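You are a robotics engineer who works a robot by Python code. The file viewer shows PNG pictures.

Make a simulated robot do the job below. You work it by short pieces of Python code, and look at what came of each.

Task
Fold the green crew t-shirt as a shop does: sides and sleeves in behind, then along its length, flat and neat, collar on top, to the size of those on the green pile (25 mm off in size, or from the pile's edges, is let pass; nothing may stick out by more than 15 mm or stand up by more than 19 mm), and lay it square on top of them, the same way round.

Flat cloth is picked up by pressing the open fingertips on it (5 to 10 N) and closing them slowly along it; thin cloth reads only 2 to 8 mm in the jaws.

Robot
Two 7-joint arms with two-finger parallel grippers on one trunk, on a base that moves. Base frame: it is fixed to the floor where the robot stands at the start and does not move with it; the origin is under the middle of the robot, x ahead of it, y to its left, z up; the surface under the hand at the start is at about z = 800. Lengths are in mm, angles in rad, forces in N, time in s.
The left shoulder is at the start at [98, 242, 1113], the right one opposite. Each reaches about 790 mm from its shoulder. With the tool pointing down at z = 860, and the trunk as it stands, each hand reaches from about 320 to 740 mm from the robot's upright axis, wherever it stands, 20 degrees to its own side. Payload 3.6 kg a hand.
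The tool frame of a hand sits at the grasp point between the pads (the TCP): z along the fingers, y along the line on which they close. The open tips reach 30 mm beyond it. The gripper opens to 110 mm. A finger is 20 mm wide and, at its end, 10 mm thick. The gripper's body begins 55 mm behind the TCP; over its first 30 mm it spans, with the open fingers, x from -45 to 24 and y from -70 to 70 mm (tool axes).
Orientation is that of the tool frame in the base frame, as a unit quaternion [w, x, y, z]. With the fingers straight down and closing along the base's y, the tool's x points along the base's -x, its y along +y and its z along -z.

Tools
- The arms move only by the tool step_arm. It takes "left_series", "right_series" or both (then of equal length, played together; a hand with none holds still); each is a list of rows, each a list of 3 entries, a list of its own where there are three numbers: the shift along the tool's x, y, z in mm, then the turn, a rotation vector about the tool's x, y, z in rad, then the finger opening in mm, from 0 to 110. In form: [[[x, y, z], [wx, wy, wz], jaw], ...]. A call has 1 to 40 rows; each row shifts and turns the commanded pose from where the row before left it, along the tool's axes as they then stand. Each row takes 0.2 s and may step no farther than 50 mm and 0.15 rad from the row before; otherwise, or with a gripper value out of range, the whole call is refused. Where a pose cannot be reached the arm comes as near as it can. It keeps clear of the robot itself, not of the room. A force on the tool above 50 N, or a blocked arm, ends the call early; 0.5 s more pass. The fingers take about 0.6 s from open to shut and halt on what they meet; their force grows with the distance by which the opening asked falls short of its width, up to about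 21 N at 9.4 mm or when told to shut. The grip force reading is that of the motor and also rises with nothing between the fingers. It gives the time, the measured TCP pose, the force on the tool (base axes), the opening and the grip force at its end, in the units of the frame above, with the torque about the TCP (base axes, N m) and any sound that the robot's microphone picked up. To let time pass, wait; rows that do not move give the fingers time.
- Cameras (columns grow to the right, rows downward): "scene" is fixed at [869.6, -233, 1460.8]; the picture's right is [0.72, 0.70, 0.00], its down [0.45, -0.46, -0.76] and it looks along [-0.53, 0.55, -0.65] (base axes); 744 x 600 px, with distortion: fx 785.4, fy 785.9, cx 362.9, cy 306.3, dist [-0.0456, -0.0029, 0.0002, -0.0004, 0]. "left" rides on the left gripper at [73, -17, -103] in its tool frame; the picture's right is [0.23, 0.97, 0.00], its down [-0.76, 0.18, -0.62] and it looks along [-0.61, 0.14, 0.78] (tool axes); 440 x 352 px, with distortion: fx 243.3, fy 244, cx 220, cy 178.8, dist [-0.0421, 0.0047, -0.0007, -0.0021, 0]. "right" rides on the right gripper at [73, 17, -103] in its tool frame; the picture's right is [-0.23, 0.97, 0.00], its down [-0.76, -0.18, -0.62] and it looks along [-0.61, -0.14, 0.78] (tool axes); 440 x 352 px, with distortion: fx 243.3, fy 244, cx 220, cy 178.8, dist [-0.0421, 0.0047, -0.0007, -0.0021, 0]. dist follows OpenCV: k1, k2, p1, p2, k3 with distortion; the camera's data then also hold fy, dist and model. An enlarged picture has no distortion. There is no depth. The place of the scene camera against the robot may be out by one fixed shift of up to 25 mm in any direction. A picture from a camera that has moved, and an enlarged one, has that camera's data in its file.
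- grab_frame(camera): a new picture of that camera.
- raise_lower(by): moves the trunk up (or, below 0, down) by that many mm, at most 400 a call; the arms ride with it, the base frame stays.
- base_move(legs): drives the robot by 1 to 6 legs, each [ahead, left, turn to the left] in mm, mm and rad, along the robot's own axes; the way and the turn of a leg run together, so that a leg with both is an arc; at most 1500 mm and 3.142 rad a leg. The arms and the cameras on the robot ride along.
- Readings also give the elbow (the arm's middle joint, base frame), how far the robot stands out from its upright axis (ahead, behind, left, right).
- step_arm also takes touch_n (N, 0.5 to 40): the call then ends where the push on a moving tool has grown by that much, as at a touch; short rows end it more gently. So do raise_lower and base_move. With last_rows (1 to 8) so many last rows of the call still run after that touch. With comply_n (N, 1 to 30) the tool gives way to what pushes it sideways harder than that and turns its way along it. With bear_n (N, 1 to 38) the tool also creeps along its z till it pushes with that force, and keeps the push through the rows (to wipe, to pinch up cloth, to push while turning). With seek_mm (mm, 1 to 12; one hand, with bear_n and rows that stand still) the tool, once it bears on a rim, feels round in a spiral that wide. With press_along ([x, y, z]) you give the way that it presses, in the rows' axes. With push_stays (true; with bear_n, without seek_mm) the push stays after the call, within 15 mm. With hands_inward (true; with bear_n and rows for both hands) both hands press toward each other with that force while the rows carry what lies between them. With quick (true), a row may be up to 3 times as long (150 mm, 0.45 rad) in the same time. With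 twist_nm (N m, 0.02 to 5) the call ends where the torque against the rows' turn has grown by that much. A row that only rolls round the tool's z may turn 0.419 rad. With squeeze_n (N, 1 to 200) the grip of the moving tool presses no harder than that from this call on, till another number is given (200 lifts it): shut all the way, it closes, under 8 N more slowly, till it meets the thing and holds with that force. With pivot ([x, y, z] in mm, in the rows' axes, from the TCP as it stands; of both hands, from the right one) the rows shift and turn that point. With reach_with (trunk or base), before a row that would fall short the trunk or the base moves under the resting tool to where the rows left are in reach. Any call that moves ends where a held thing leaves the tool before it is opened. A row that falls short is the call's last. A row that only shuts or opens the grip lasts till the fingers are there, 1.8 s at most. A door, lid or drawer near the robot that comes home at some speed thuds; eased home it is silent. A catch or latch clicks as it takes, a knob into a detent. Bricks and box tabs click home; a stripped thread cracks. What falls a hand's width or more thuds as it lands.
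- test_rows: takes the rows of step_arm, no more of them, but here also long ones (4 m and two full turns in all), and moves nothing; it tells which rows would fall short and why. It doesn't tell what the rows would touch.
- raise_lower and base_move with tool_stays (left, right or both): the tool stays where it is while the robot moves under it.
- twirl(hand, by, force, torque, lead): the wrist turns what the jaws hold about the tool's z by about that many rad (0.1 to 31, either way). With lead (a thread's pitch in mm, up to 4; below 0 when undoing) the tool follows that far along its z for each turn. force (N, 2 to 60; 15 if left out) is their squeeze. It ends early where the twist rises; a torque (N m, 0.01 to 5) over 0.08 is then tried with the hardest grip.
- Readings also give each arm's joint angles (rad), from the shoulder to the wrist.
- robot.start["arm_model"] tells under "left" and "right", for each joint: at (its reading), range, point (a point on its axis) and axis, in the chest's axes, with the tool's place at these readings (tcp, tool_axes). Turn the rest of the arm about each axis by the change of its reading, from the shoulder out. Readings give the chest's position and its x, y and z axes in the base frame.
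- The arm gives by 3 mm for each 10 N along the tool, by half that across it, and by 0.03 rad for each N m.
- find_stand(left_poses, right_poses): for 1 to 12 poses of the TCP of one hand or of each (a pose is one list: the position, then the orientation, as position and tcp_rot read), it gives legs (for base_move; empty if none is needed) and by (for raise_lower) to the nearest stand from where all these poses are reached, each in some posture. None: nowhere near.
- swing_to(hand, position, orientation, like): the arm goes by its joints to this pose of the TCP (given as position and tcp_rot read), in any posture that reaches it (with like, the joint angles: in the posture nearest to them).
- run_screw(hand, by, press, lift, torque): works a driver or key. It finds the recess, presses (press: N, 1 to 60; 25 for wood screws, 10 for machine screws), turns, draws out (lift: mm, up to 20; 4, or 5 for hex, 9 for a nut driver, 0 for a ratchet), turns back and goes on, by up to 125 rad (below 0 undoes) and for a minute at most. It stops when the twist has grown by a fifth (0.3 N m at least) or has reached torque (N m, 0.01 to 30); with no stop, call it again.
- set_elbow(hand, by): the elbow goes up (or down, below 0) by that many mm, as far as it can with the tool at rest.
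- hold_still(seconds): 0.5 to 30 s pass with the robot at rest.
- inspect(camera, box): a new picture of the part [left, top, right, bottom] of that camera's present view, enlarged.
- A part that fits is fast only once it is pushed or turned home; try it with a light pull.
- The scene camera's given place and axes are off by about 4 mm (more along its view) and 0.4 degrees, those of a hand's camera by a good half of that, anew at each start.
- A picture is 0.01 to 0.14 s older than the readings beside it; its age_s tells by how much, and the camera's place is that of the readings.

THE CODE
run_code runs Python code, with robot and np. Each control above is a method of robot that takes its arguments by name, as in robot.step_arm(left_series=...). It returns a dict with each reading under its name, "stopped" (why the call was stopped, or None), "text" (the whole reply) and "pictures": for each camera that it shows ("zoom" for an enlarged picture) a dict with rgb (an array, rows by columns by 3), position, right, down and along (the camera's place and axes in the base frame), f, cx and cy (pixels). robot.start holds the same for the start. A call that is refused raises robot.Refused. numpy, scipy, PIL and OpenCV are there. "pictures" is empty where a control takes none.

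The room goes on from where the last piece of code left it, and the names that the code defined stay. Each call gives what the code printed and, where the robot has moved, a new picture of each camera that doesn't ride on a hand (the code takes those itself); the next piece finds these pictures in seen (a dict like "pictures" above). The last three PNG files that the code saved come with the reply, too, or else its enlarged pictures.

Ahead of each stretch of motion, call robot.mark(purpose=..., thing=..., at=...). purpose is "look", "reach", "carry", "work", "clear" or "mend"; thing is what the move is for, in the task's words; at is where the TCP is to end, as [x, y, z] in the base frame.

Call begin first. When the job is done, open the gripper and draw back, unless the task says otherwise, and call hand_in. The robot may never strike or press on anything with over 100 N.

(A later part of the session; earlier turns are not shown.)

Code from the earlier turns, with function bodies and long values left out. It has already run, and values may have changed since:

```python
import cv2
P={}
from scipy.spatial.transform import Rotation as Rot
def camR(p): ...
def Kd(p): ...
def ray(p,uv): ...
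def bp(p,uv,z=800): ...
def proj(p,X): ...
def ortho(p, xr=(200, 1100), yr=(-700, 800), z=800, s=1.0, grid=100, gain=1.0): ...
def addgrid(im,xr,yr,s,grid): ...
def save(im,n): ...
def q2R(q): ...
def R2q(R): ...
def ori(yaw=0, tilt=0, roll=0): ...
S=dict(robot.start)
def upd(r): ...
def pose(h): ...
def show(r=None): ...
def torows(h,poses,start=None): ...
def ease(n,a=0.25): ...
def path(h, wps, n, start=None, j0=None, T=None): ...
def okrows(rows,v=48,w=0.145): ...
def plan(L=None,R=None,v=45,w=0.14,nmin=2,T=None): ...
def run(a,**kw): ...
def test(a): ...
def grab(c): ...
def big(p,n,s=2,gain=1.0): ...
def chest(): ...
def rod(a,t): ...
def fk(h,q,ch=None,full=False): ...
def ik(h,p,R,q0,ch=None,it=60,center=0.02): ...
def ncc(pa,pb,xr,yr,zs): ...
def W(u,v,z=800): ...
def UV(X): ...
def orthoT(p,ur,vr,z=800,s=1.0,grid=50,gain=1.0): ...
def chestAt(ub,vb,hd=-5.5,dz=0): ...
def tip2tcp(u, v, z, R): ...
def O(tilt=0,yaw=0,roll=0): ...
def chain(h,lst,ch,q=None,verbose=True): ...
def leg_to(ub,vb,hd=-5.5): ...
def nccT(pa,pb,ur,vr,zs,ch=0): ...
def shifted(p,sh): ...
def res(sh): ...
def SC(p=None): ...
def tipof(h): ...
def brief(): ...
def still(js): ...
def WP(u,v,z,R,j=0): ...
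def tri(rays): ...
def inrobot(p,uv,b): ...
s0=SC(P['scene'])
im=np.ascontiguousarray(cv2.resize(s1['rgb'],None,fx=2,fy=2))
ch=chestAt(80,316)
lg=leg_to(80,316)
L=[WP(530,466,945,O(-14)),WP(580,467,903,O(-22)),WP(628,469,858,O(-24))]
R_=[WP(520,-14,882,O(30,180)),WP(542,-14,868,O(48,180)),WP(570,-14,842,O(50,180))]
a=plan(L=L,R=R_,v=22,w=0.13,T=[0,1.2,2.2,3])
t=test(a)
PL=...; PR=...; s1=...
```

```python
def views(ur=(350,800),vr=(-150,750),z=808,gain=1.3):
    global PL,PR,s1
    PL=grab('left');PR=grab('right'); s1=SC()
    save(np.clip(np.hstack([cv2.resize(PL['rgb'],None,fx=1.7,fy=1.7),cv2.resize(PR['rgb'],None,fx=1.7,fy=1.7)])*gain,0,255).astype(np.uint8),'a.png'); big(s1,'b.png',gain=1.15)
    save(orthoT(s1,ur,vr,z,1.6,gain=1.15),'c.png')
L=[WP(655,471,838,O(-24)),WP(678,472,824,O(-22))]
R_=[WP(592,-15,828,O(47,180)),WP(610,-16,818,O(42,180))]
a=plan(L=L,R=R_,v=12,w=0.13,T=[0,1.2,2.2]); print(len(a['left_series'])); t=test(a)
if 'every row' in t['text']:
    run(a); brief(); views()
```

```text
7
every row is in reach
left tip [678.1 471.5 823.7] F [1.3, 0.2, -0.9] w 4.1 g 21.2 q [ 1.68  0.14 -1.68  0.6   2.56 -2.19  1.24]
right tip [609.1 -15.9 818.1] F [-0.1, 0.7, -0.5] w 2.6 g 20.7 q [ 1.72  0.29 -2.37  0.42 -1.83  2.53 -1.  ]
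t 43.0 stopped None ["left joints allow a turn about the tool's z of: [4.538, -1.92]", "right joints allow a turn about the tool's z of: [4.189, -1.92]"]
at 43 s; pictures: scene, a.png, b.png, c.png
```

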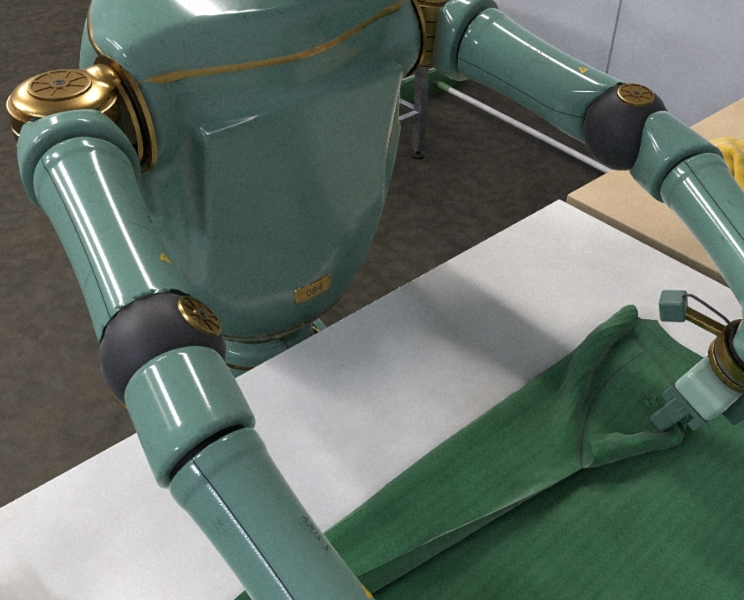

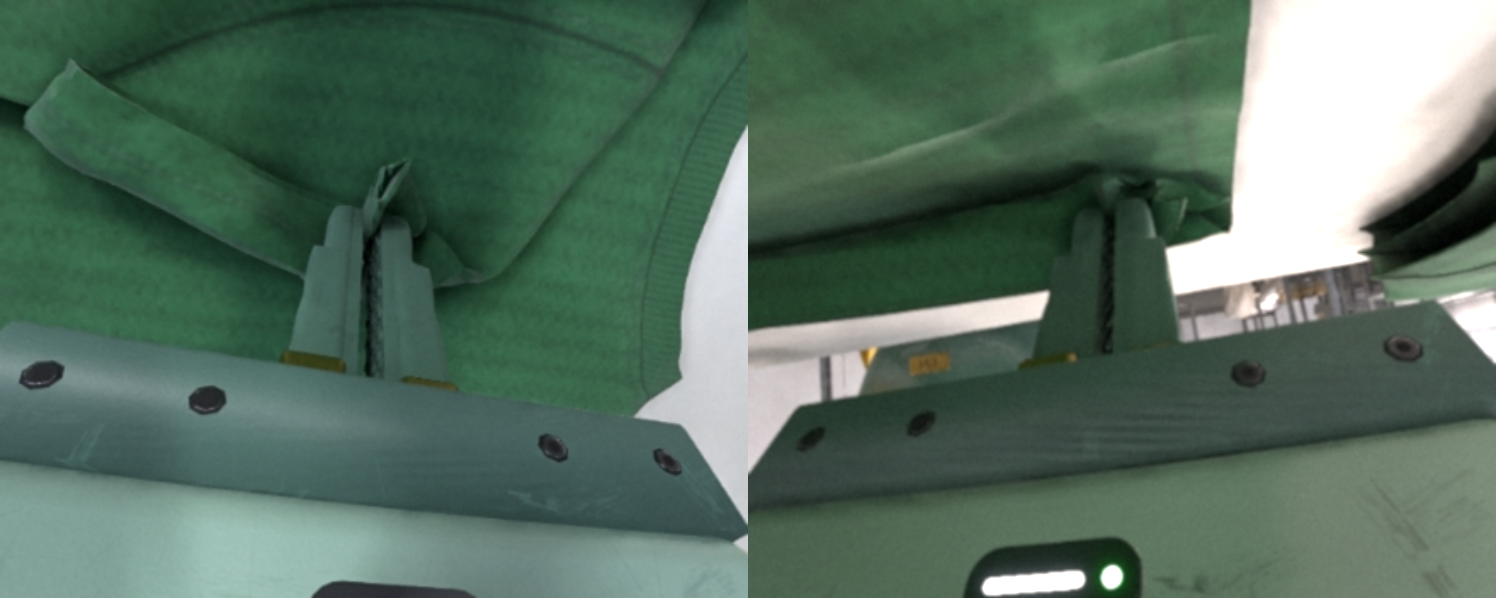

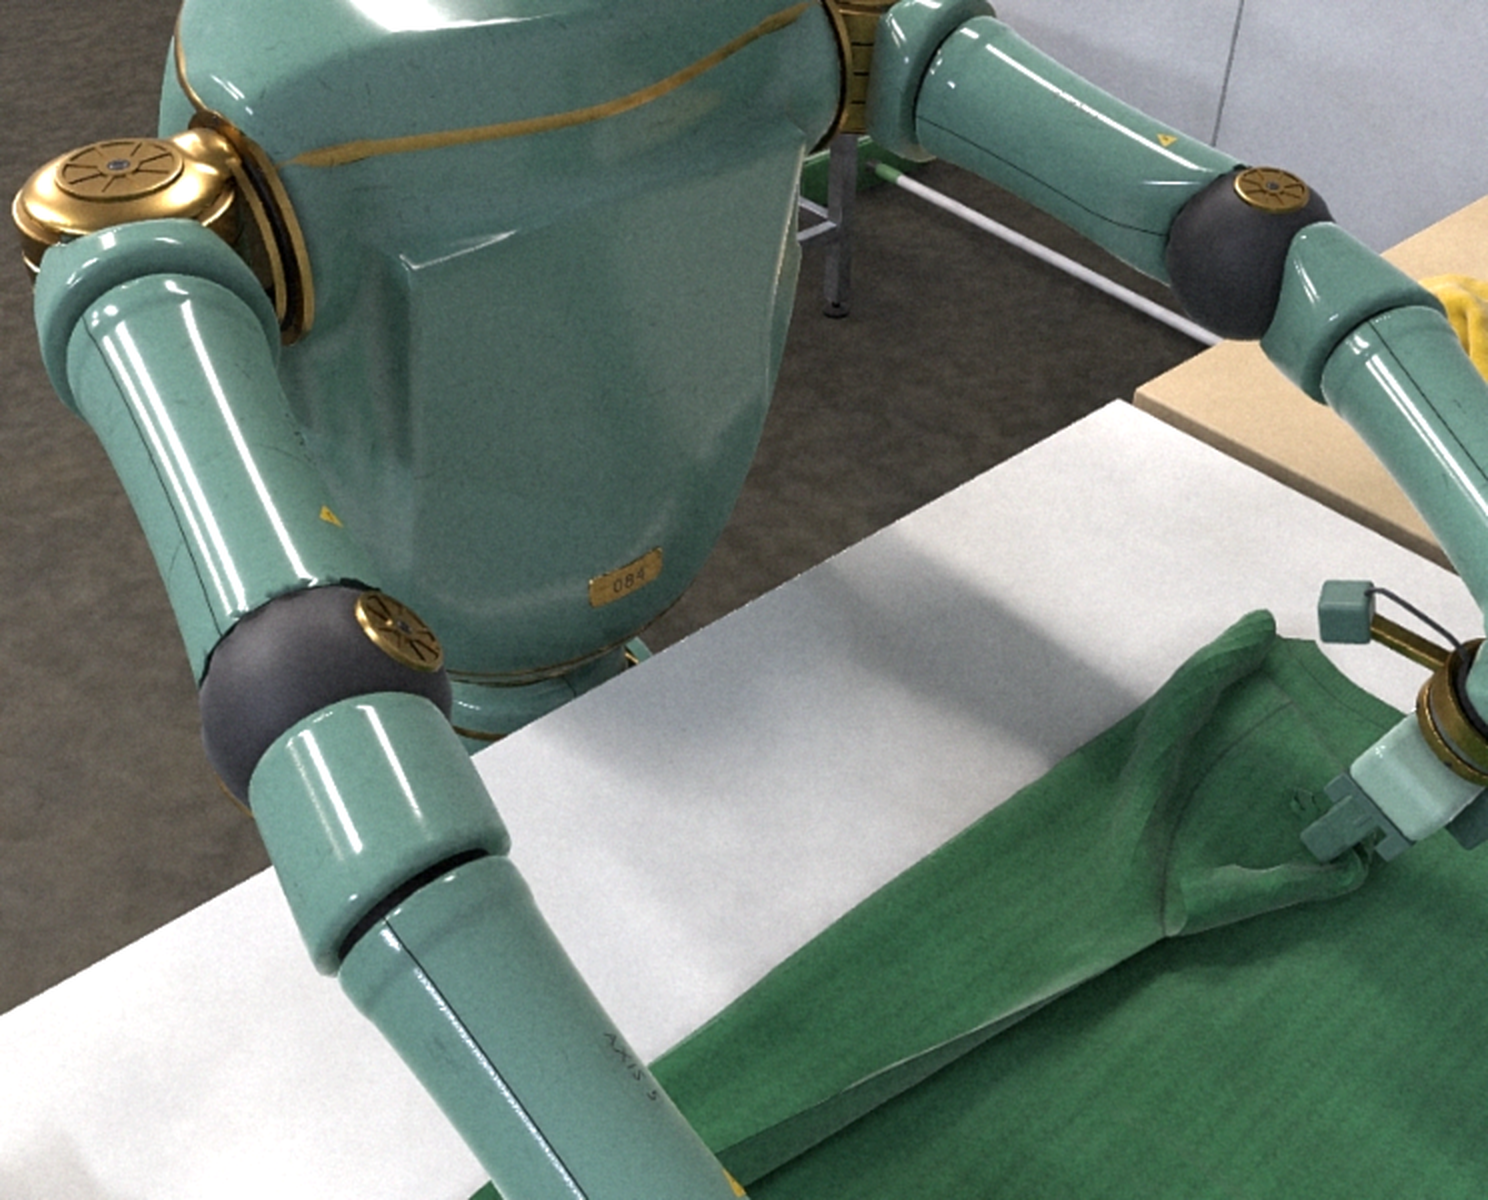

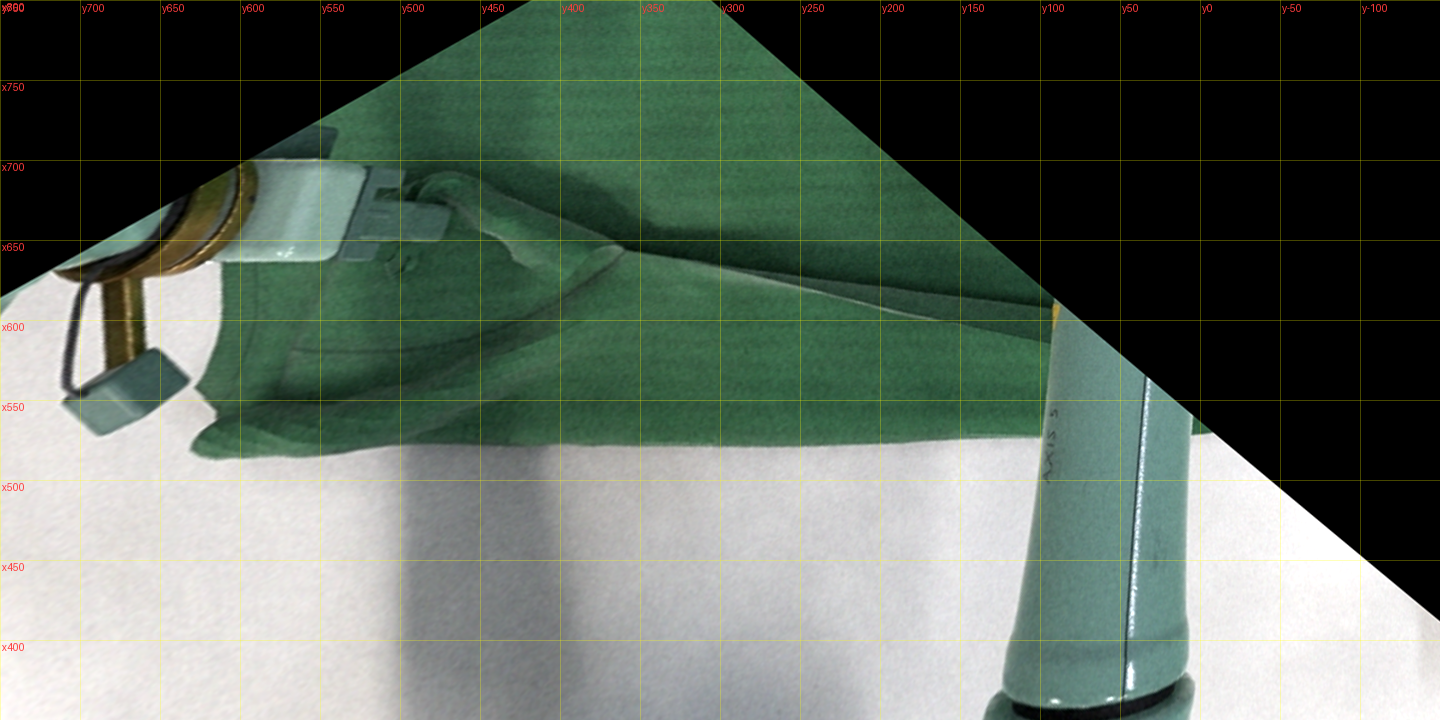

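```python
robot.mark(purpose='mend',thing='green t-shirt, near side fold',at=[float(x) for x in W(640,478,865)])
L=[WP(660,476,848,O(-25)),WP(634,480,846,O(-28))]
R_=[WP(600,-16,830,O(46,180)),WP(584,-14,828,O(50,180))]
a=plan(L=L,R=R_,v=12,w=0.13,T=[0,1.1,2]); print(len(a['left_series'])); t=test(a)
if 'every row' in t['text']:
    run(a); brief(); views()
```

```text
7
every row is in reach
left tip [634.9 480.1 845.7] F [1.7, 0.6, -1.6] w 4.1 g 20.8 q [ 1.73  0.3  -1.71  0.91  2.73 -2.27  1.45]
right tip [584.5 -14.9 827.6] F [0.2, 0.4, -0.5] w 2.6 g 20.8 q [ 1.74  0.29 -2.48  0.49 -1.86  2.7  -1.13]
t 44.9 stopped None ["left joints allow a turn about the tool's z of: [4.887, -1.745]", "right joints allow a turn about the tool's z of: [4.189, -1.92]"]
at 46 s; pictures: scene, a.png, b.png, c.png
```

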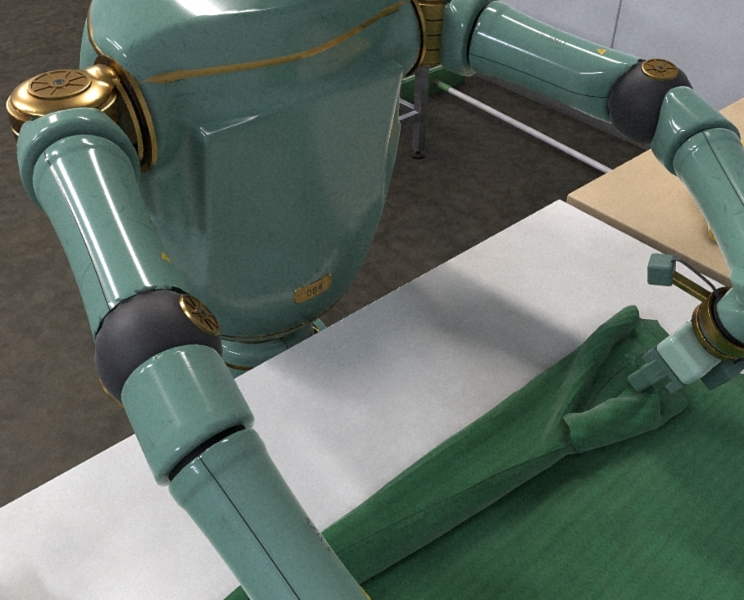

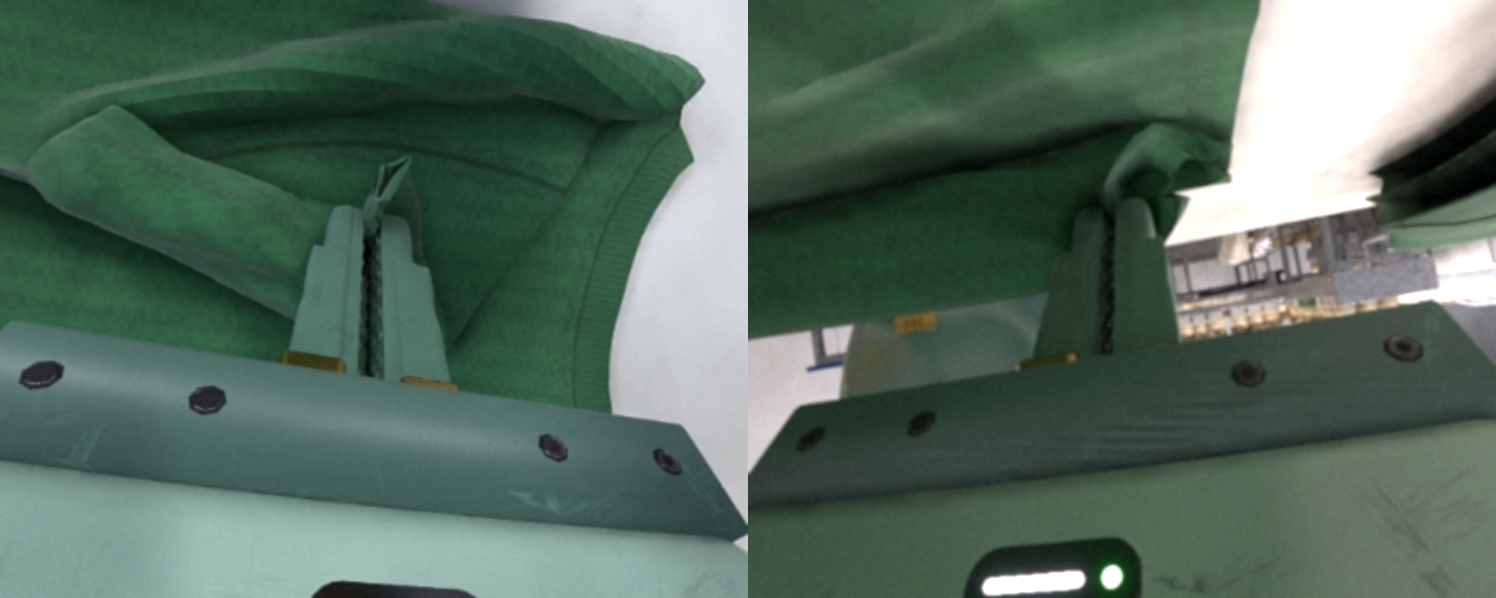

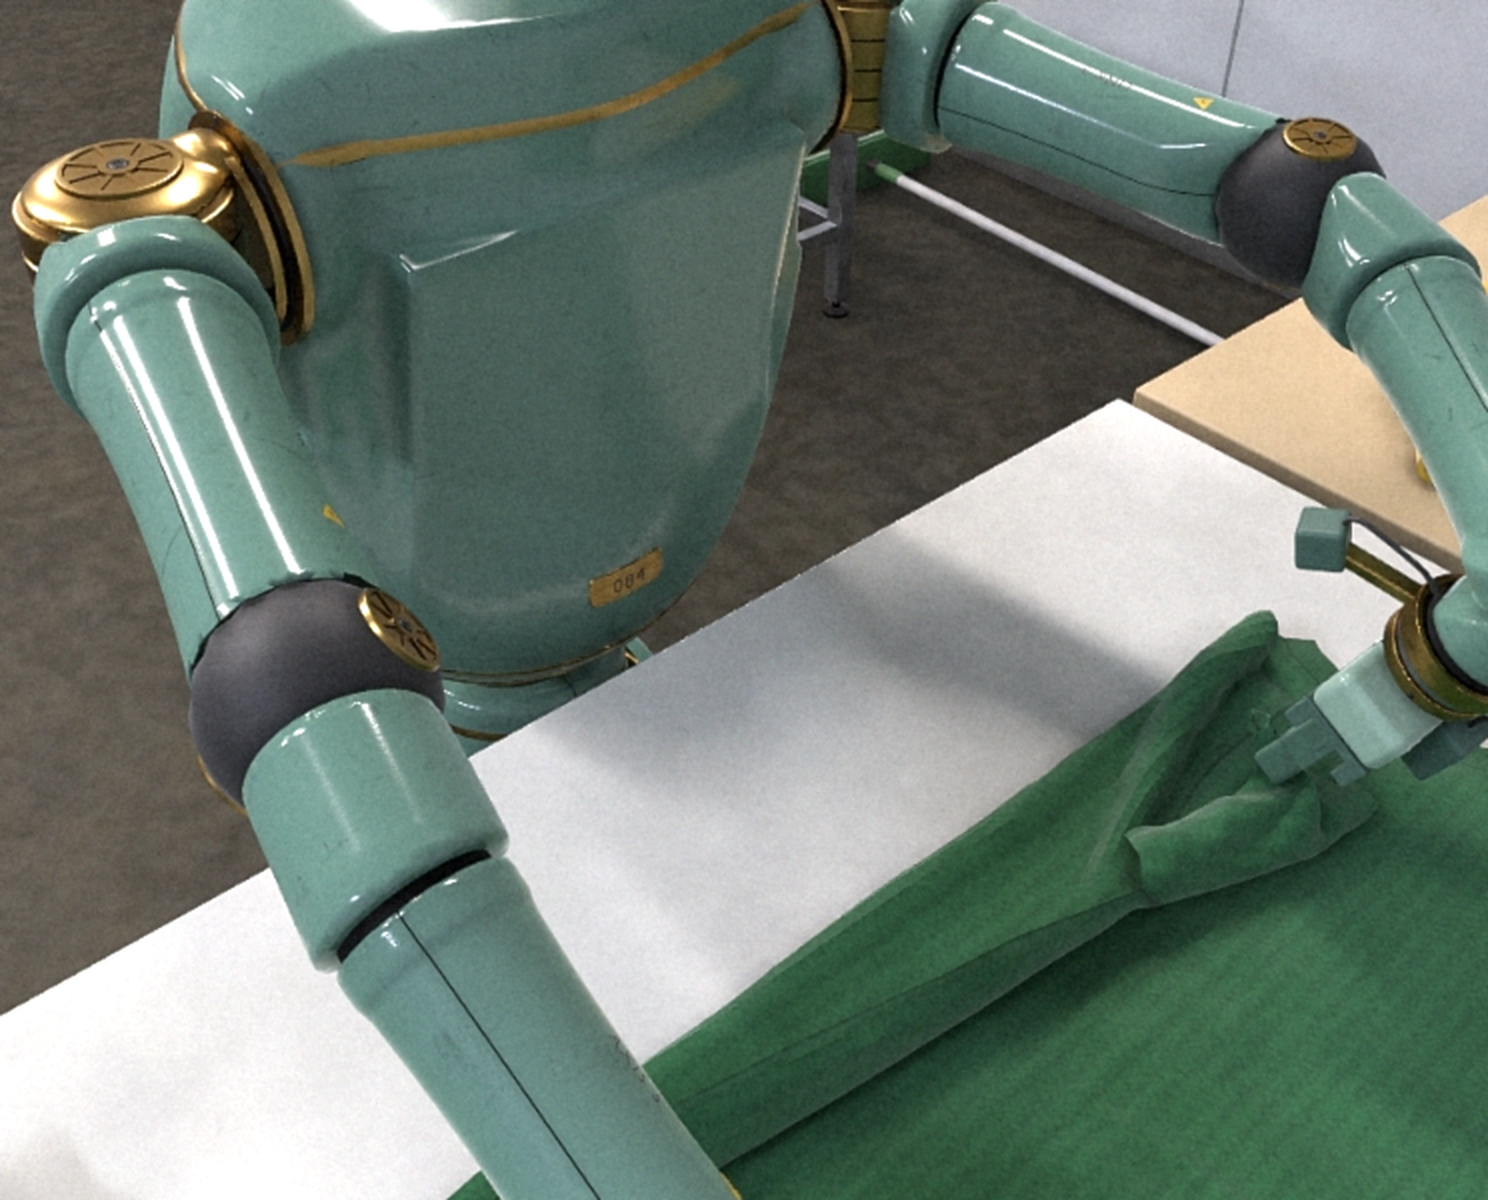

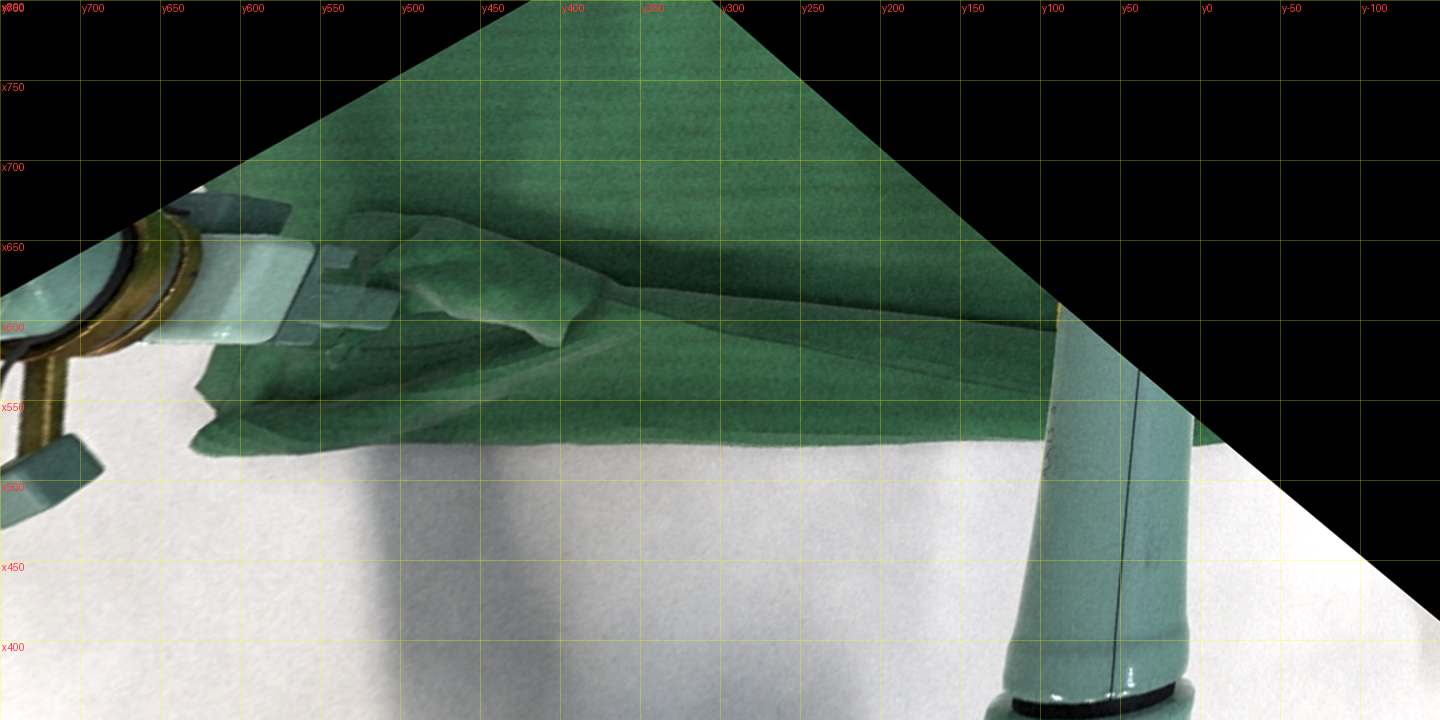

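```python
robot.mark(purpose='mend',thing='green t-shirt, near side fold',at=[float(x) for x in W(500,468,1000)])
L=[WP(590,474,905,O(-24)),WP(535,470,955,O(-20)),WP(497,467,970,O(-16))]
R_=[WP(566,-14,854,O(50,180)),WP(538,-14,878,O(50,180)),WP(512,-14,886,O(50,180))]
a=plan(L=L,R=R_,v=22,w=0.13,T=[0,1,2,2.7]); print(len(a['left_series'])); t=test(a)
if 'every row' in t['text']:
    run(a); brief(); views()
```

```text
13
every row is in reach
left tip [496.8 467.1 970.3] F [1.2, 0.2, -1.0] w 4.1 g 21.4 q [ 2.08  0.68 -1.7   1.92  2.74 -2.01  1.91]
right tip [511.4 -14.1 886.4] F [0.2, 0.2, -0.6] w 2.6 g 21.0 q [ 1.97  0.72 -2.16  1.3  -1.91  2.53 -0.54]
t 49.1 stopped None ["left joints allow a turn about the tool's z of: [5.236, -1.571]", "right joints allow a turn about the tool's z of: [3.665, -2.443]"]
at 50 s; pictures: scene, a.png, b.png, c.png
```

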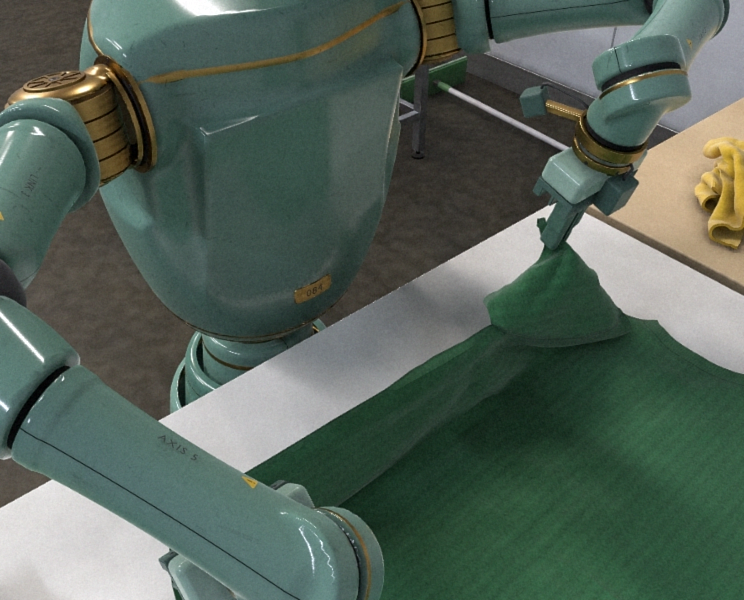

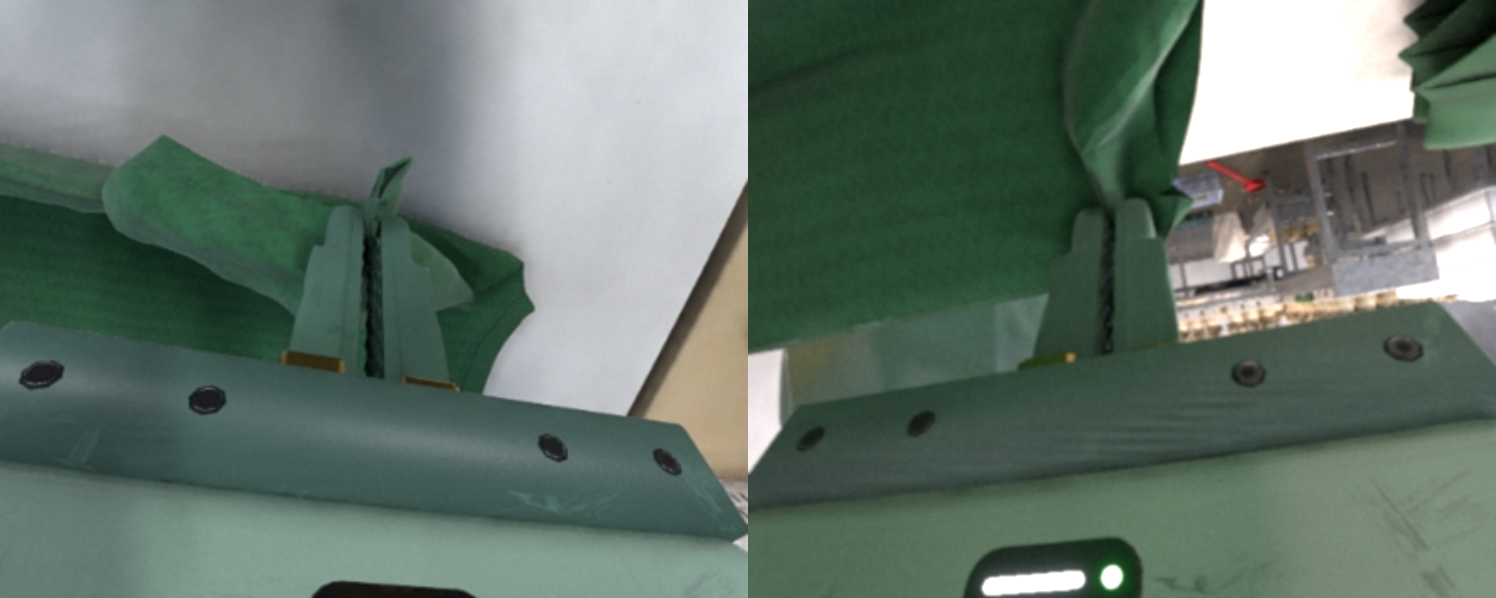

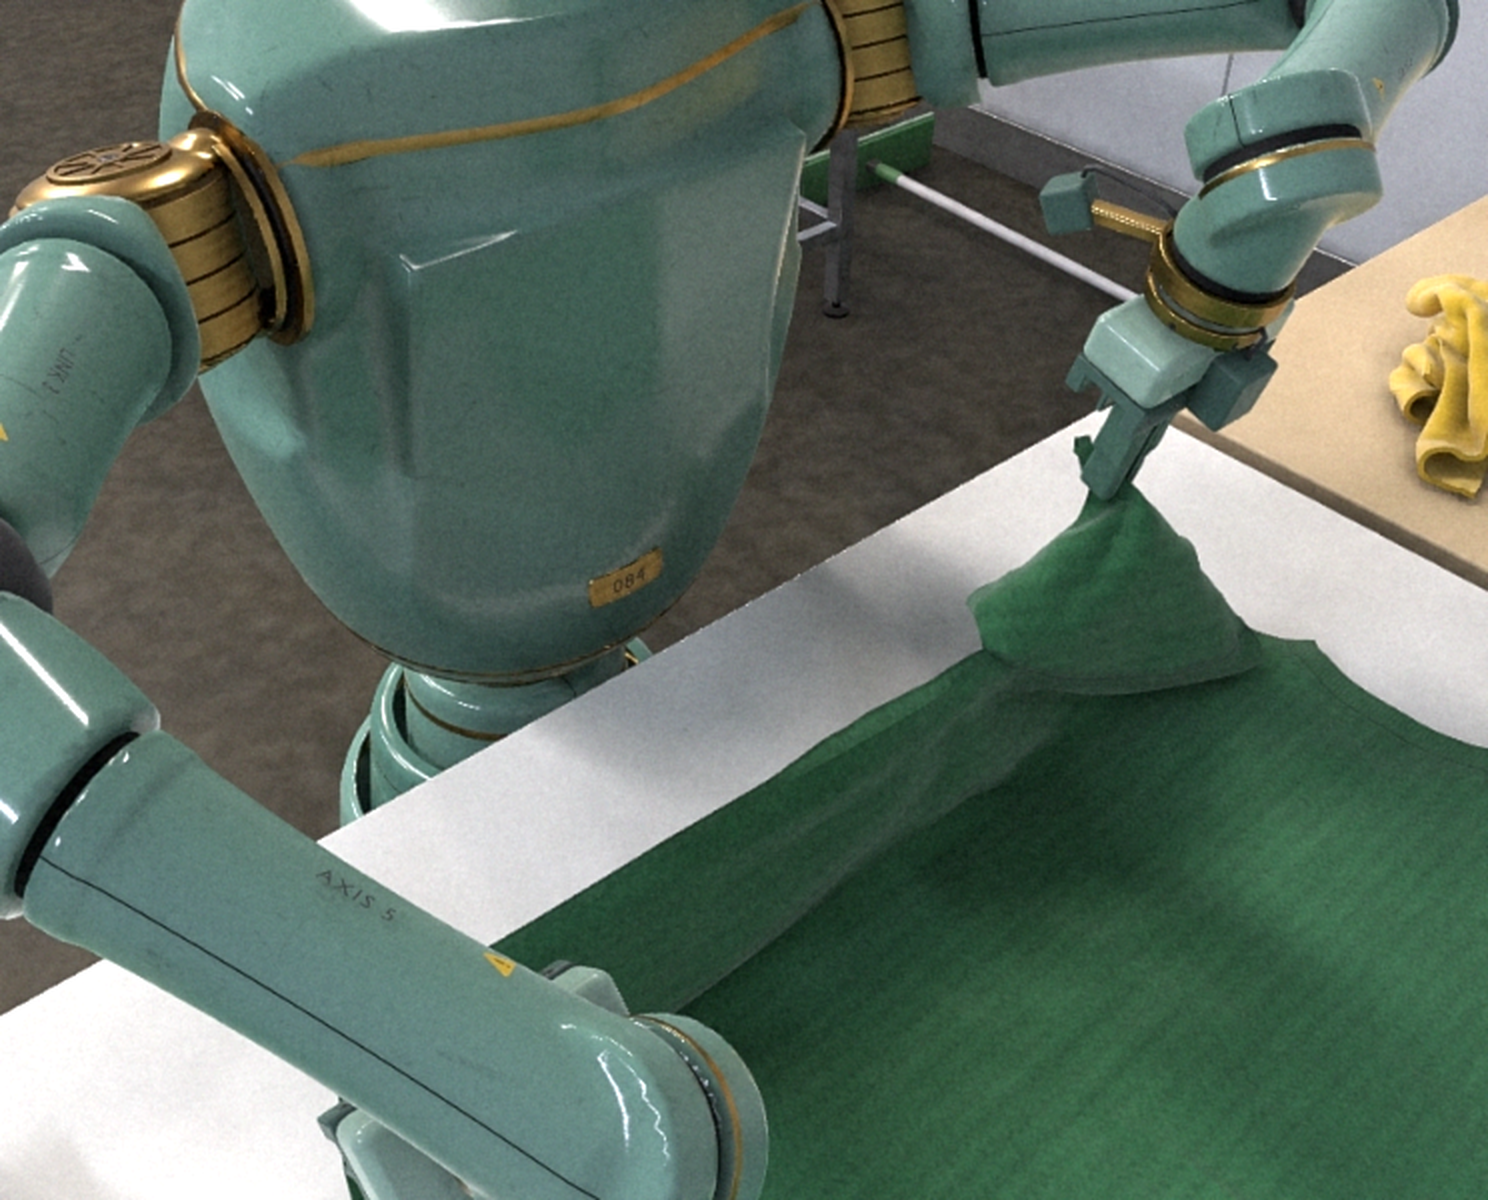

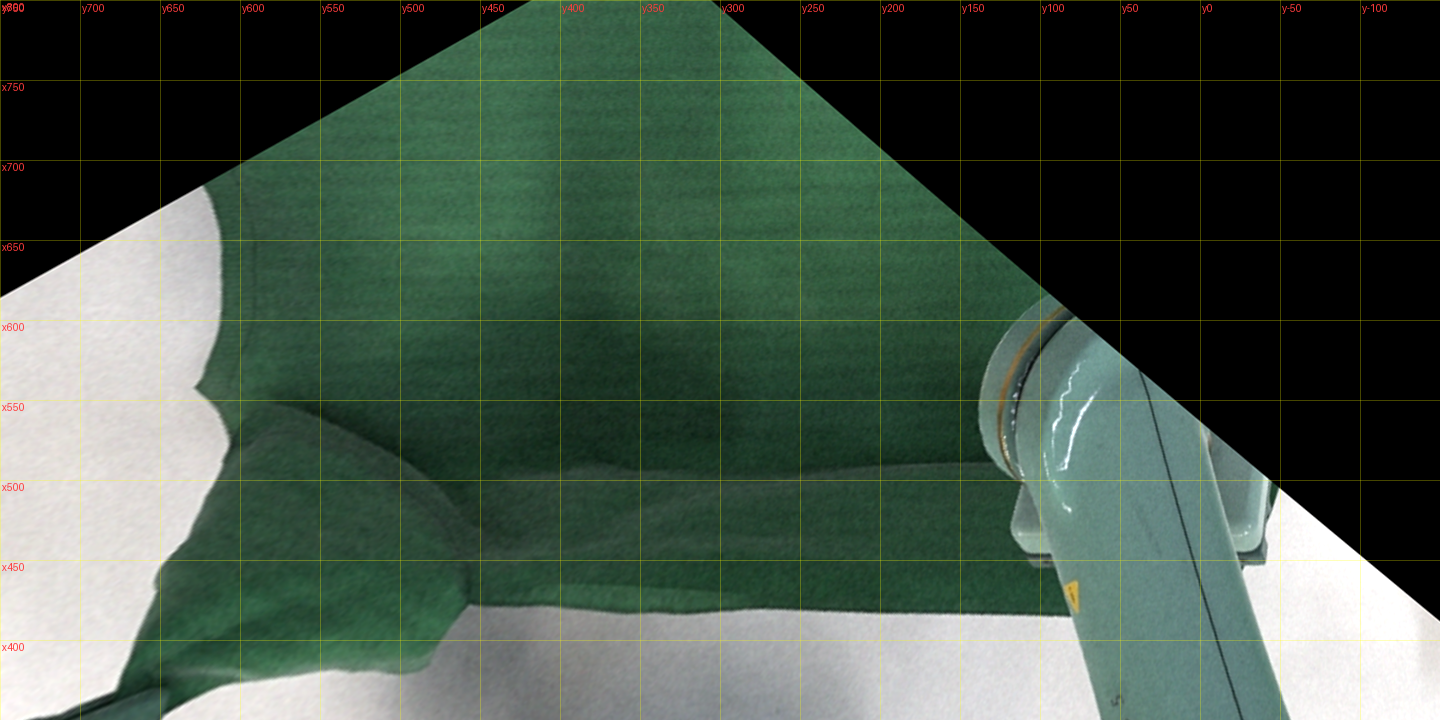

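```python
Zl=robot.inspect(camera='left',box=[160,60,380,236])['pictures']['zoom']; big(Zl,'a.png',gain=1.4)
save(orthoT(PL,(400,750),(250,700),806,2.4,gain=1.5),'b.png')
big(robot.inspect(camera='scene',box=[460,220,700,400])['pictures']['zoom'],'c.png',gain=1.3)
```

```text
at 50 s; pictures: a.png, b.png, c.png
```

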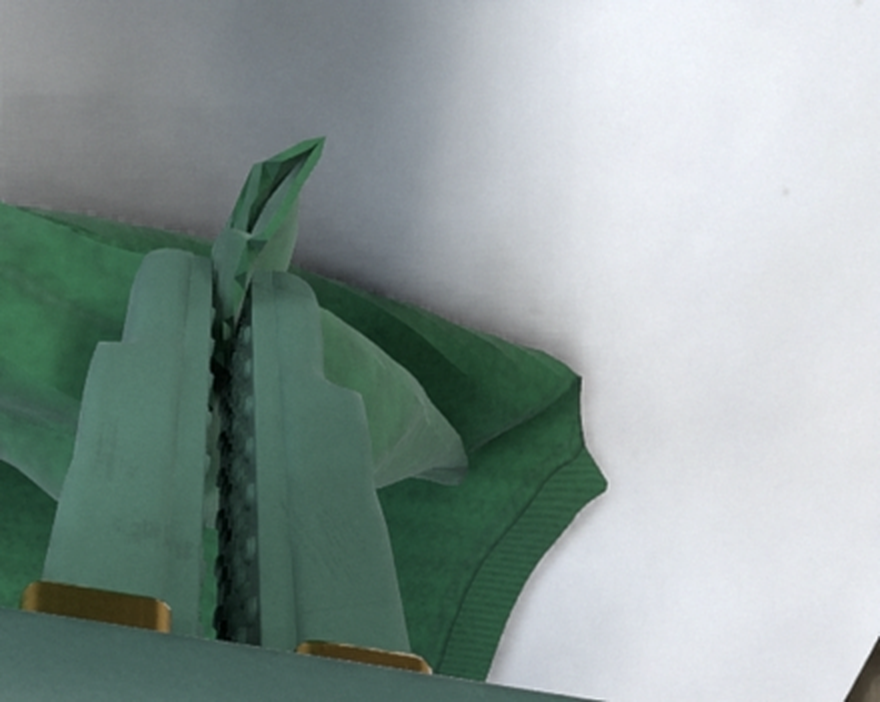

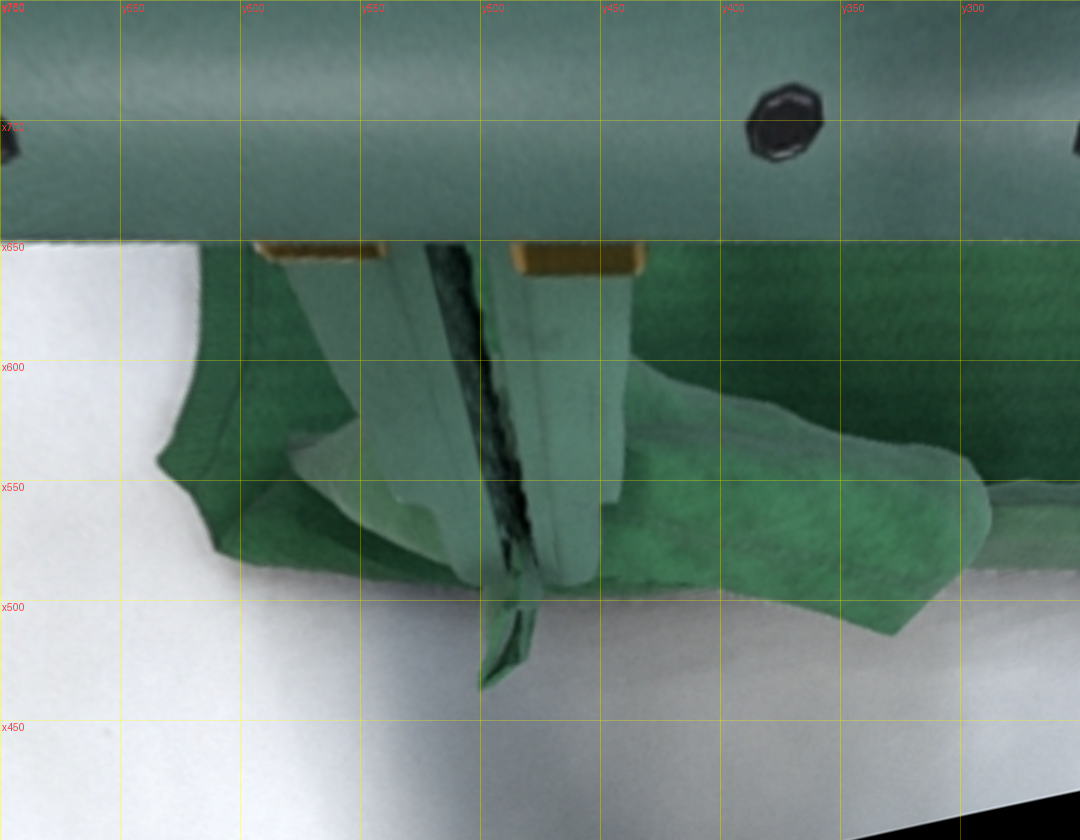

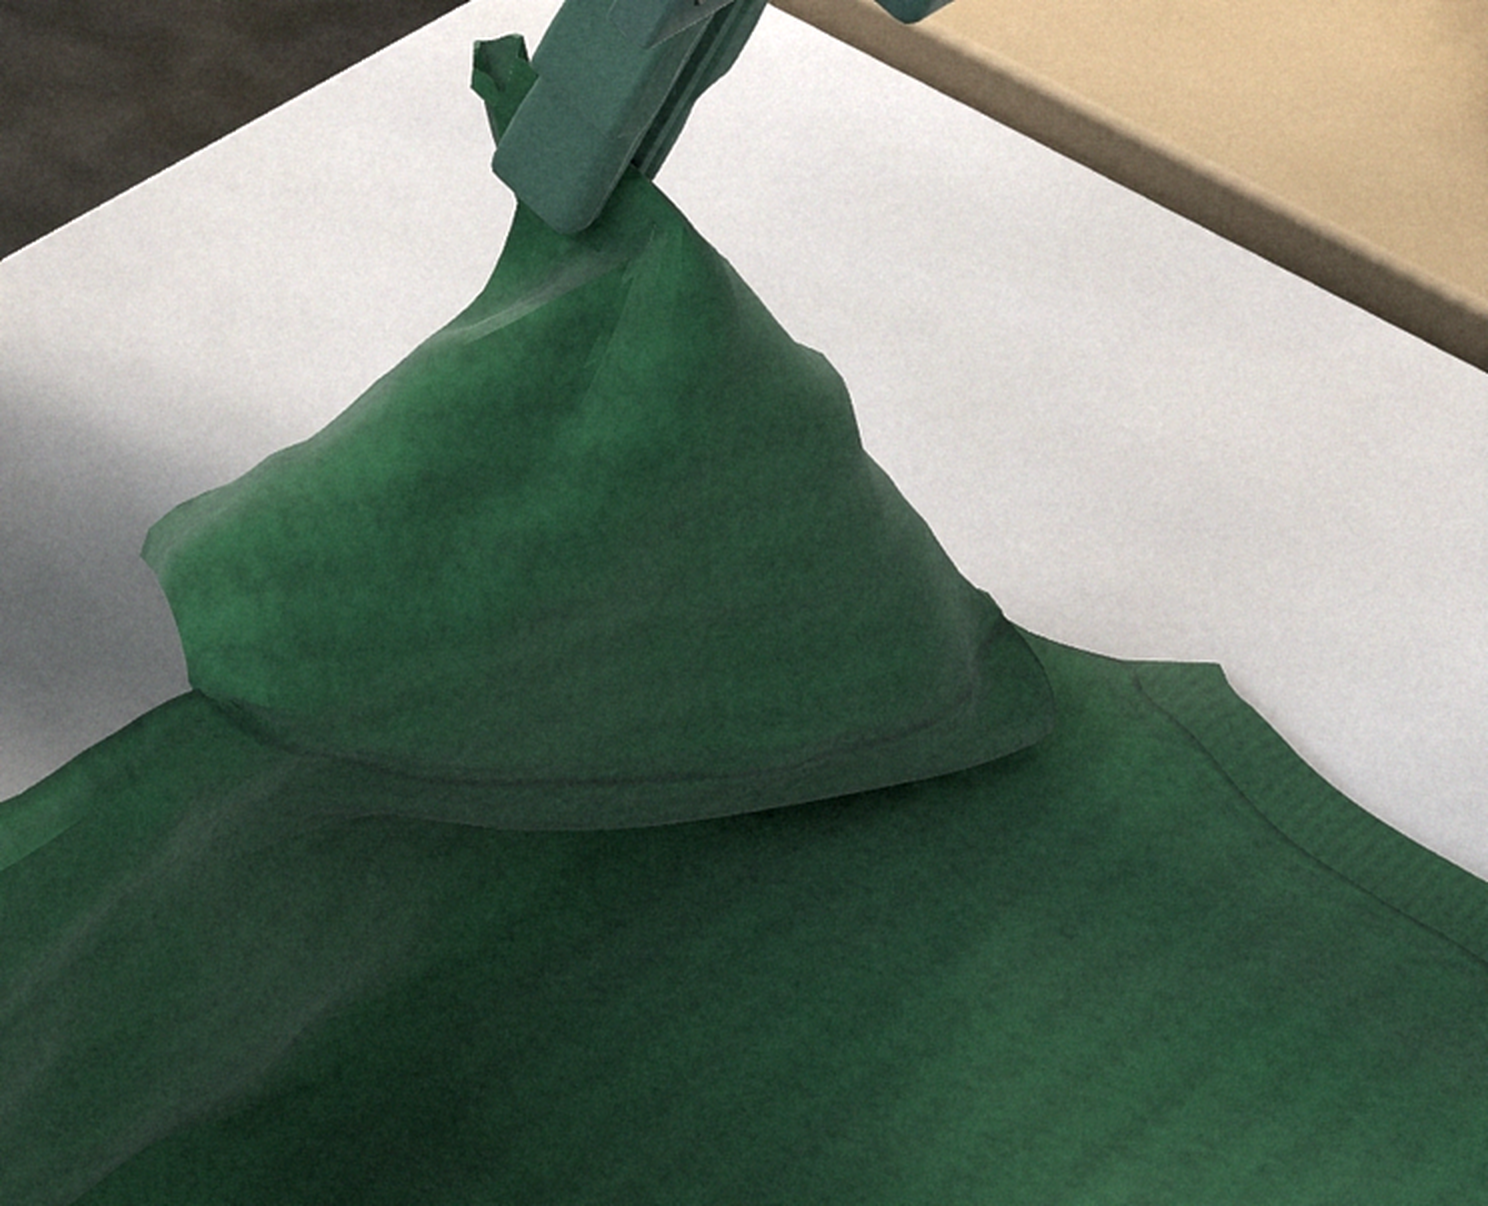

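```python
L=[WP(455,464,968,O(-14)),WP(410,462,945,O(-12))]
R_=[WP(495,-14,882,O(45,180)),WP(476,-14,872,O(38,180))]
a=plan(L=L,R=R_,v=20,w=0.13,T=[0,1,2]); print(len(a['left_series'])); t=test(a)
if 'every row' in t['text']:
    run(a); brief(); views(); save(orthoT(PL,(350,700),(250,700),806,2.4,gain=1.5),'c.png')
```

```text
7
every row is in reach
left tip [410.1 462.4 944.4] F [1.0, -0.3, -0.7] w 4.1 g 21.5 q [ 2.05  0.76 -1.66  2.33  2.54 -1.82  2.12]
right tip [475.8 -13.3 871.4] F [-0.1, 0.3, -0.5] w 2.6 g 21.2 q [ 1.92  0.96 -1.96  1.68 -1.94  2.28 -0.15]
t 51.6 stopped None ["left joints allow a turn about the tool's z of: [5.585, -1.745]", "right joints allow a turn about the tool's z of: [3.491, -2.793]"]
at 52 s; pictures: scene, a.png, b.png, c.png
```

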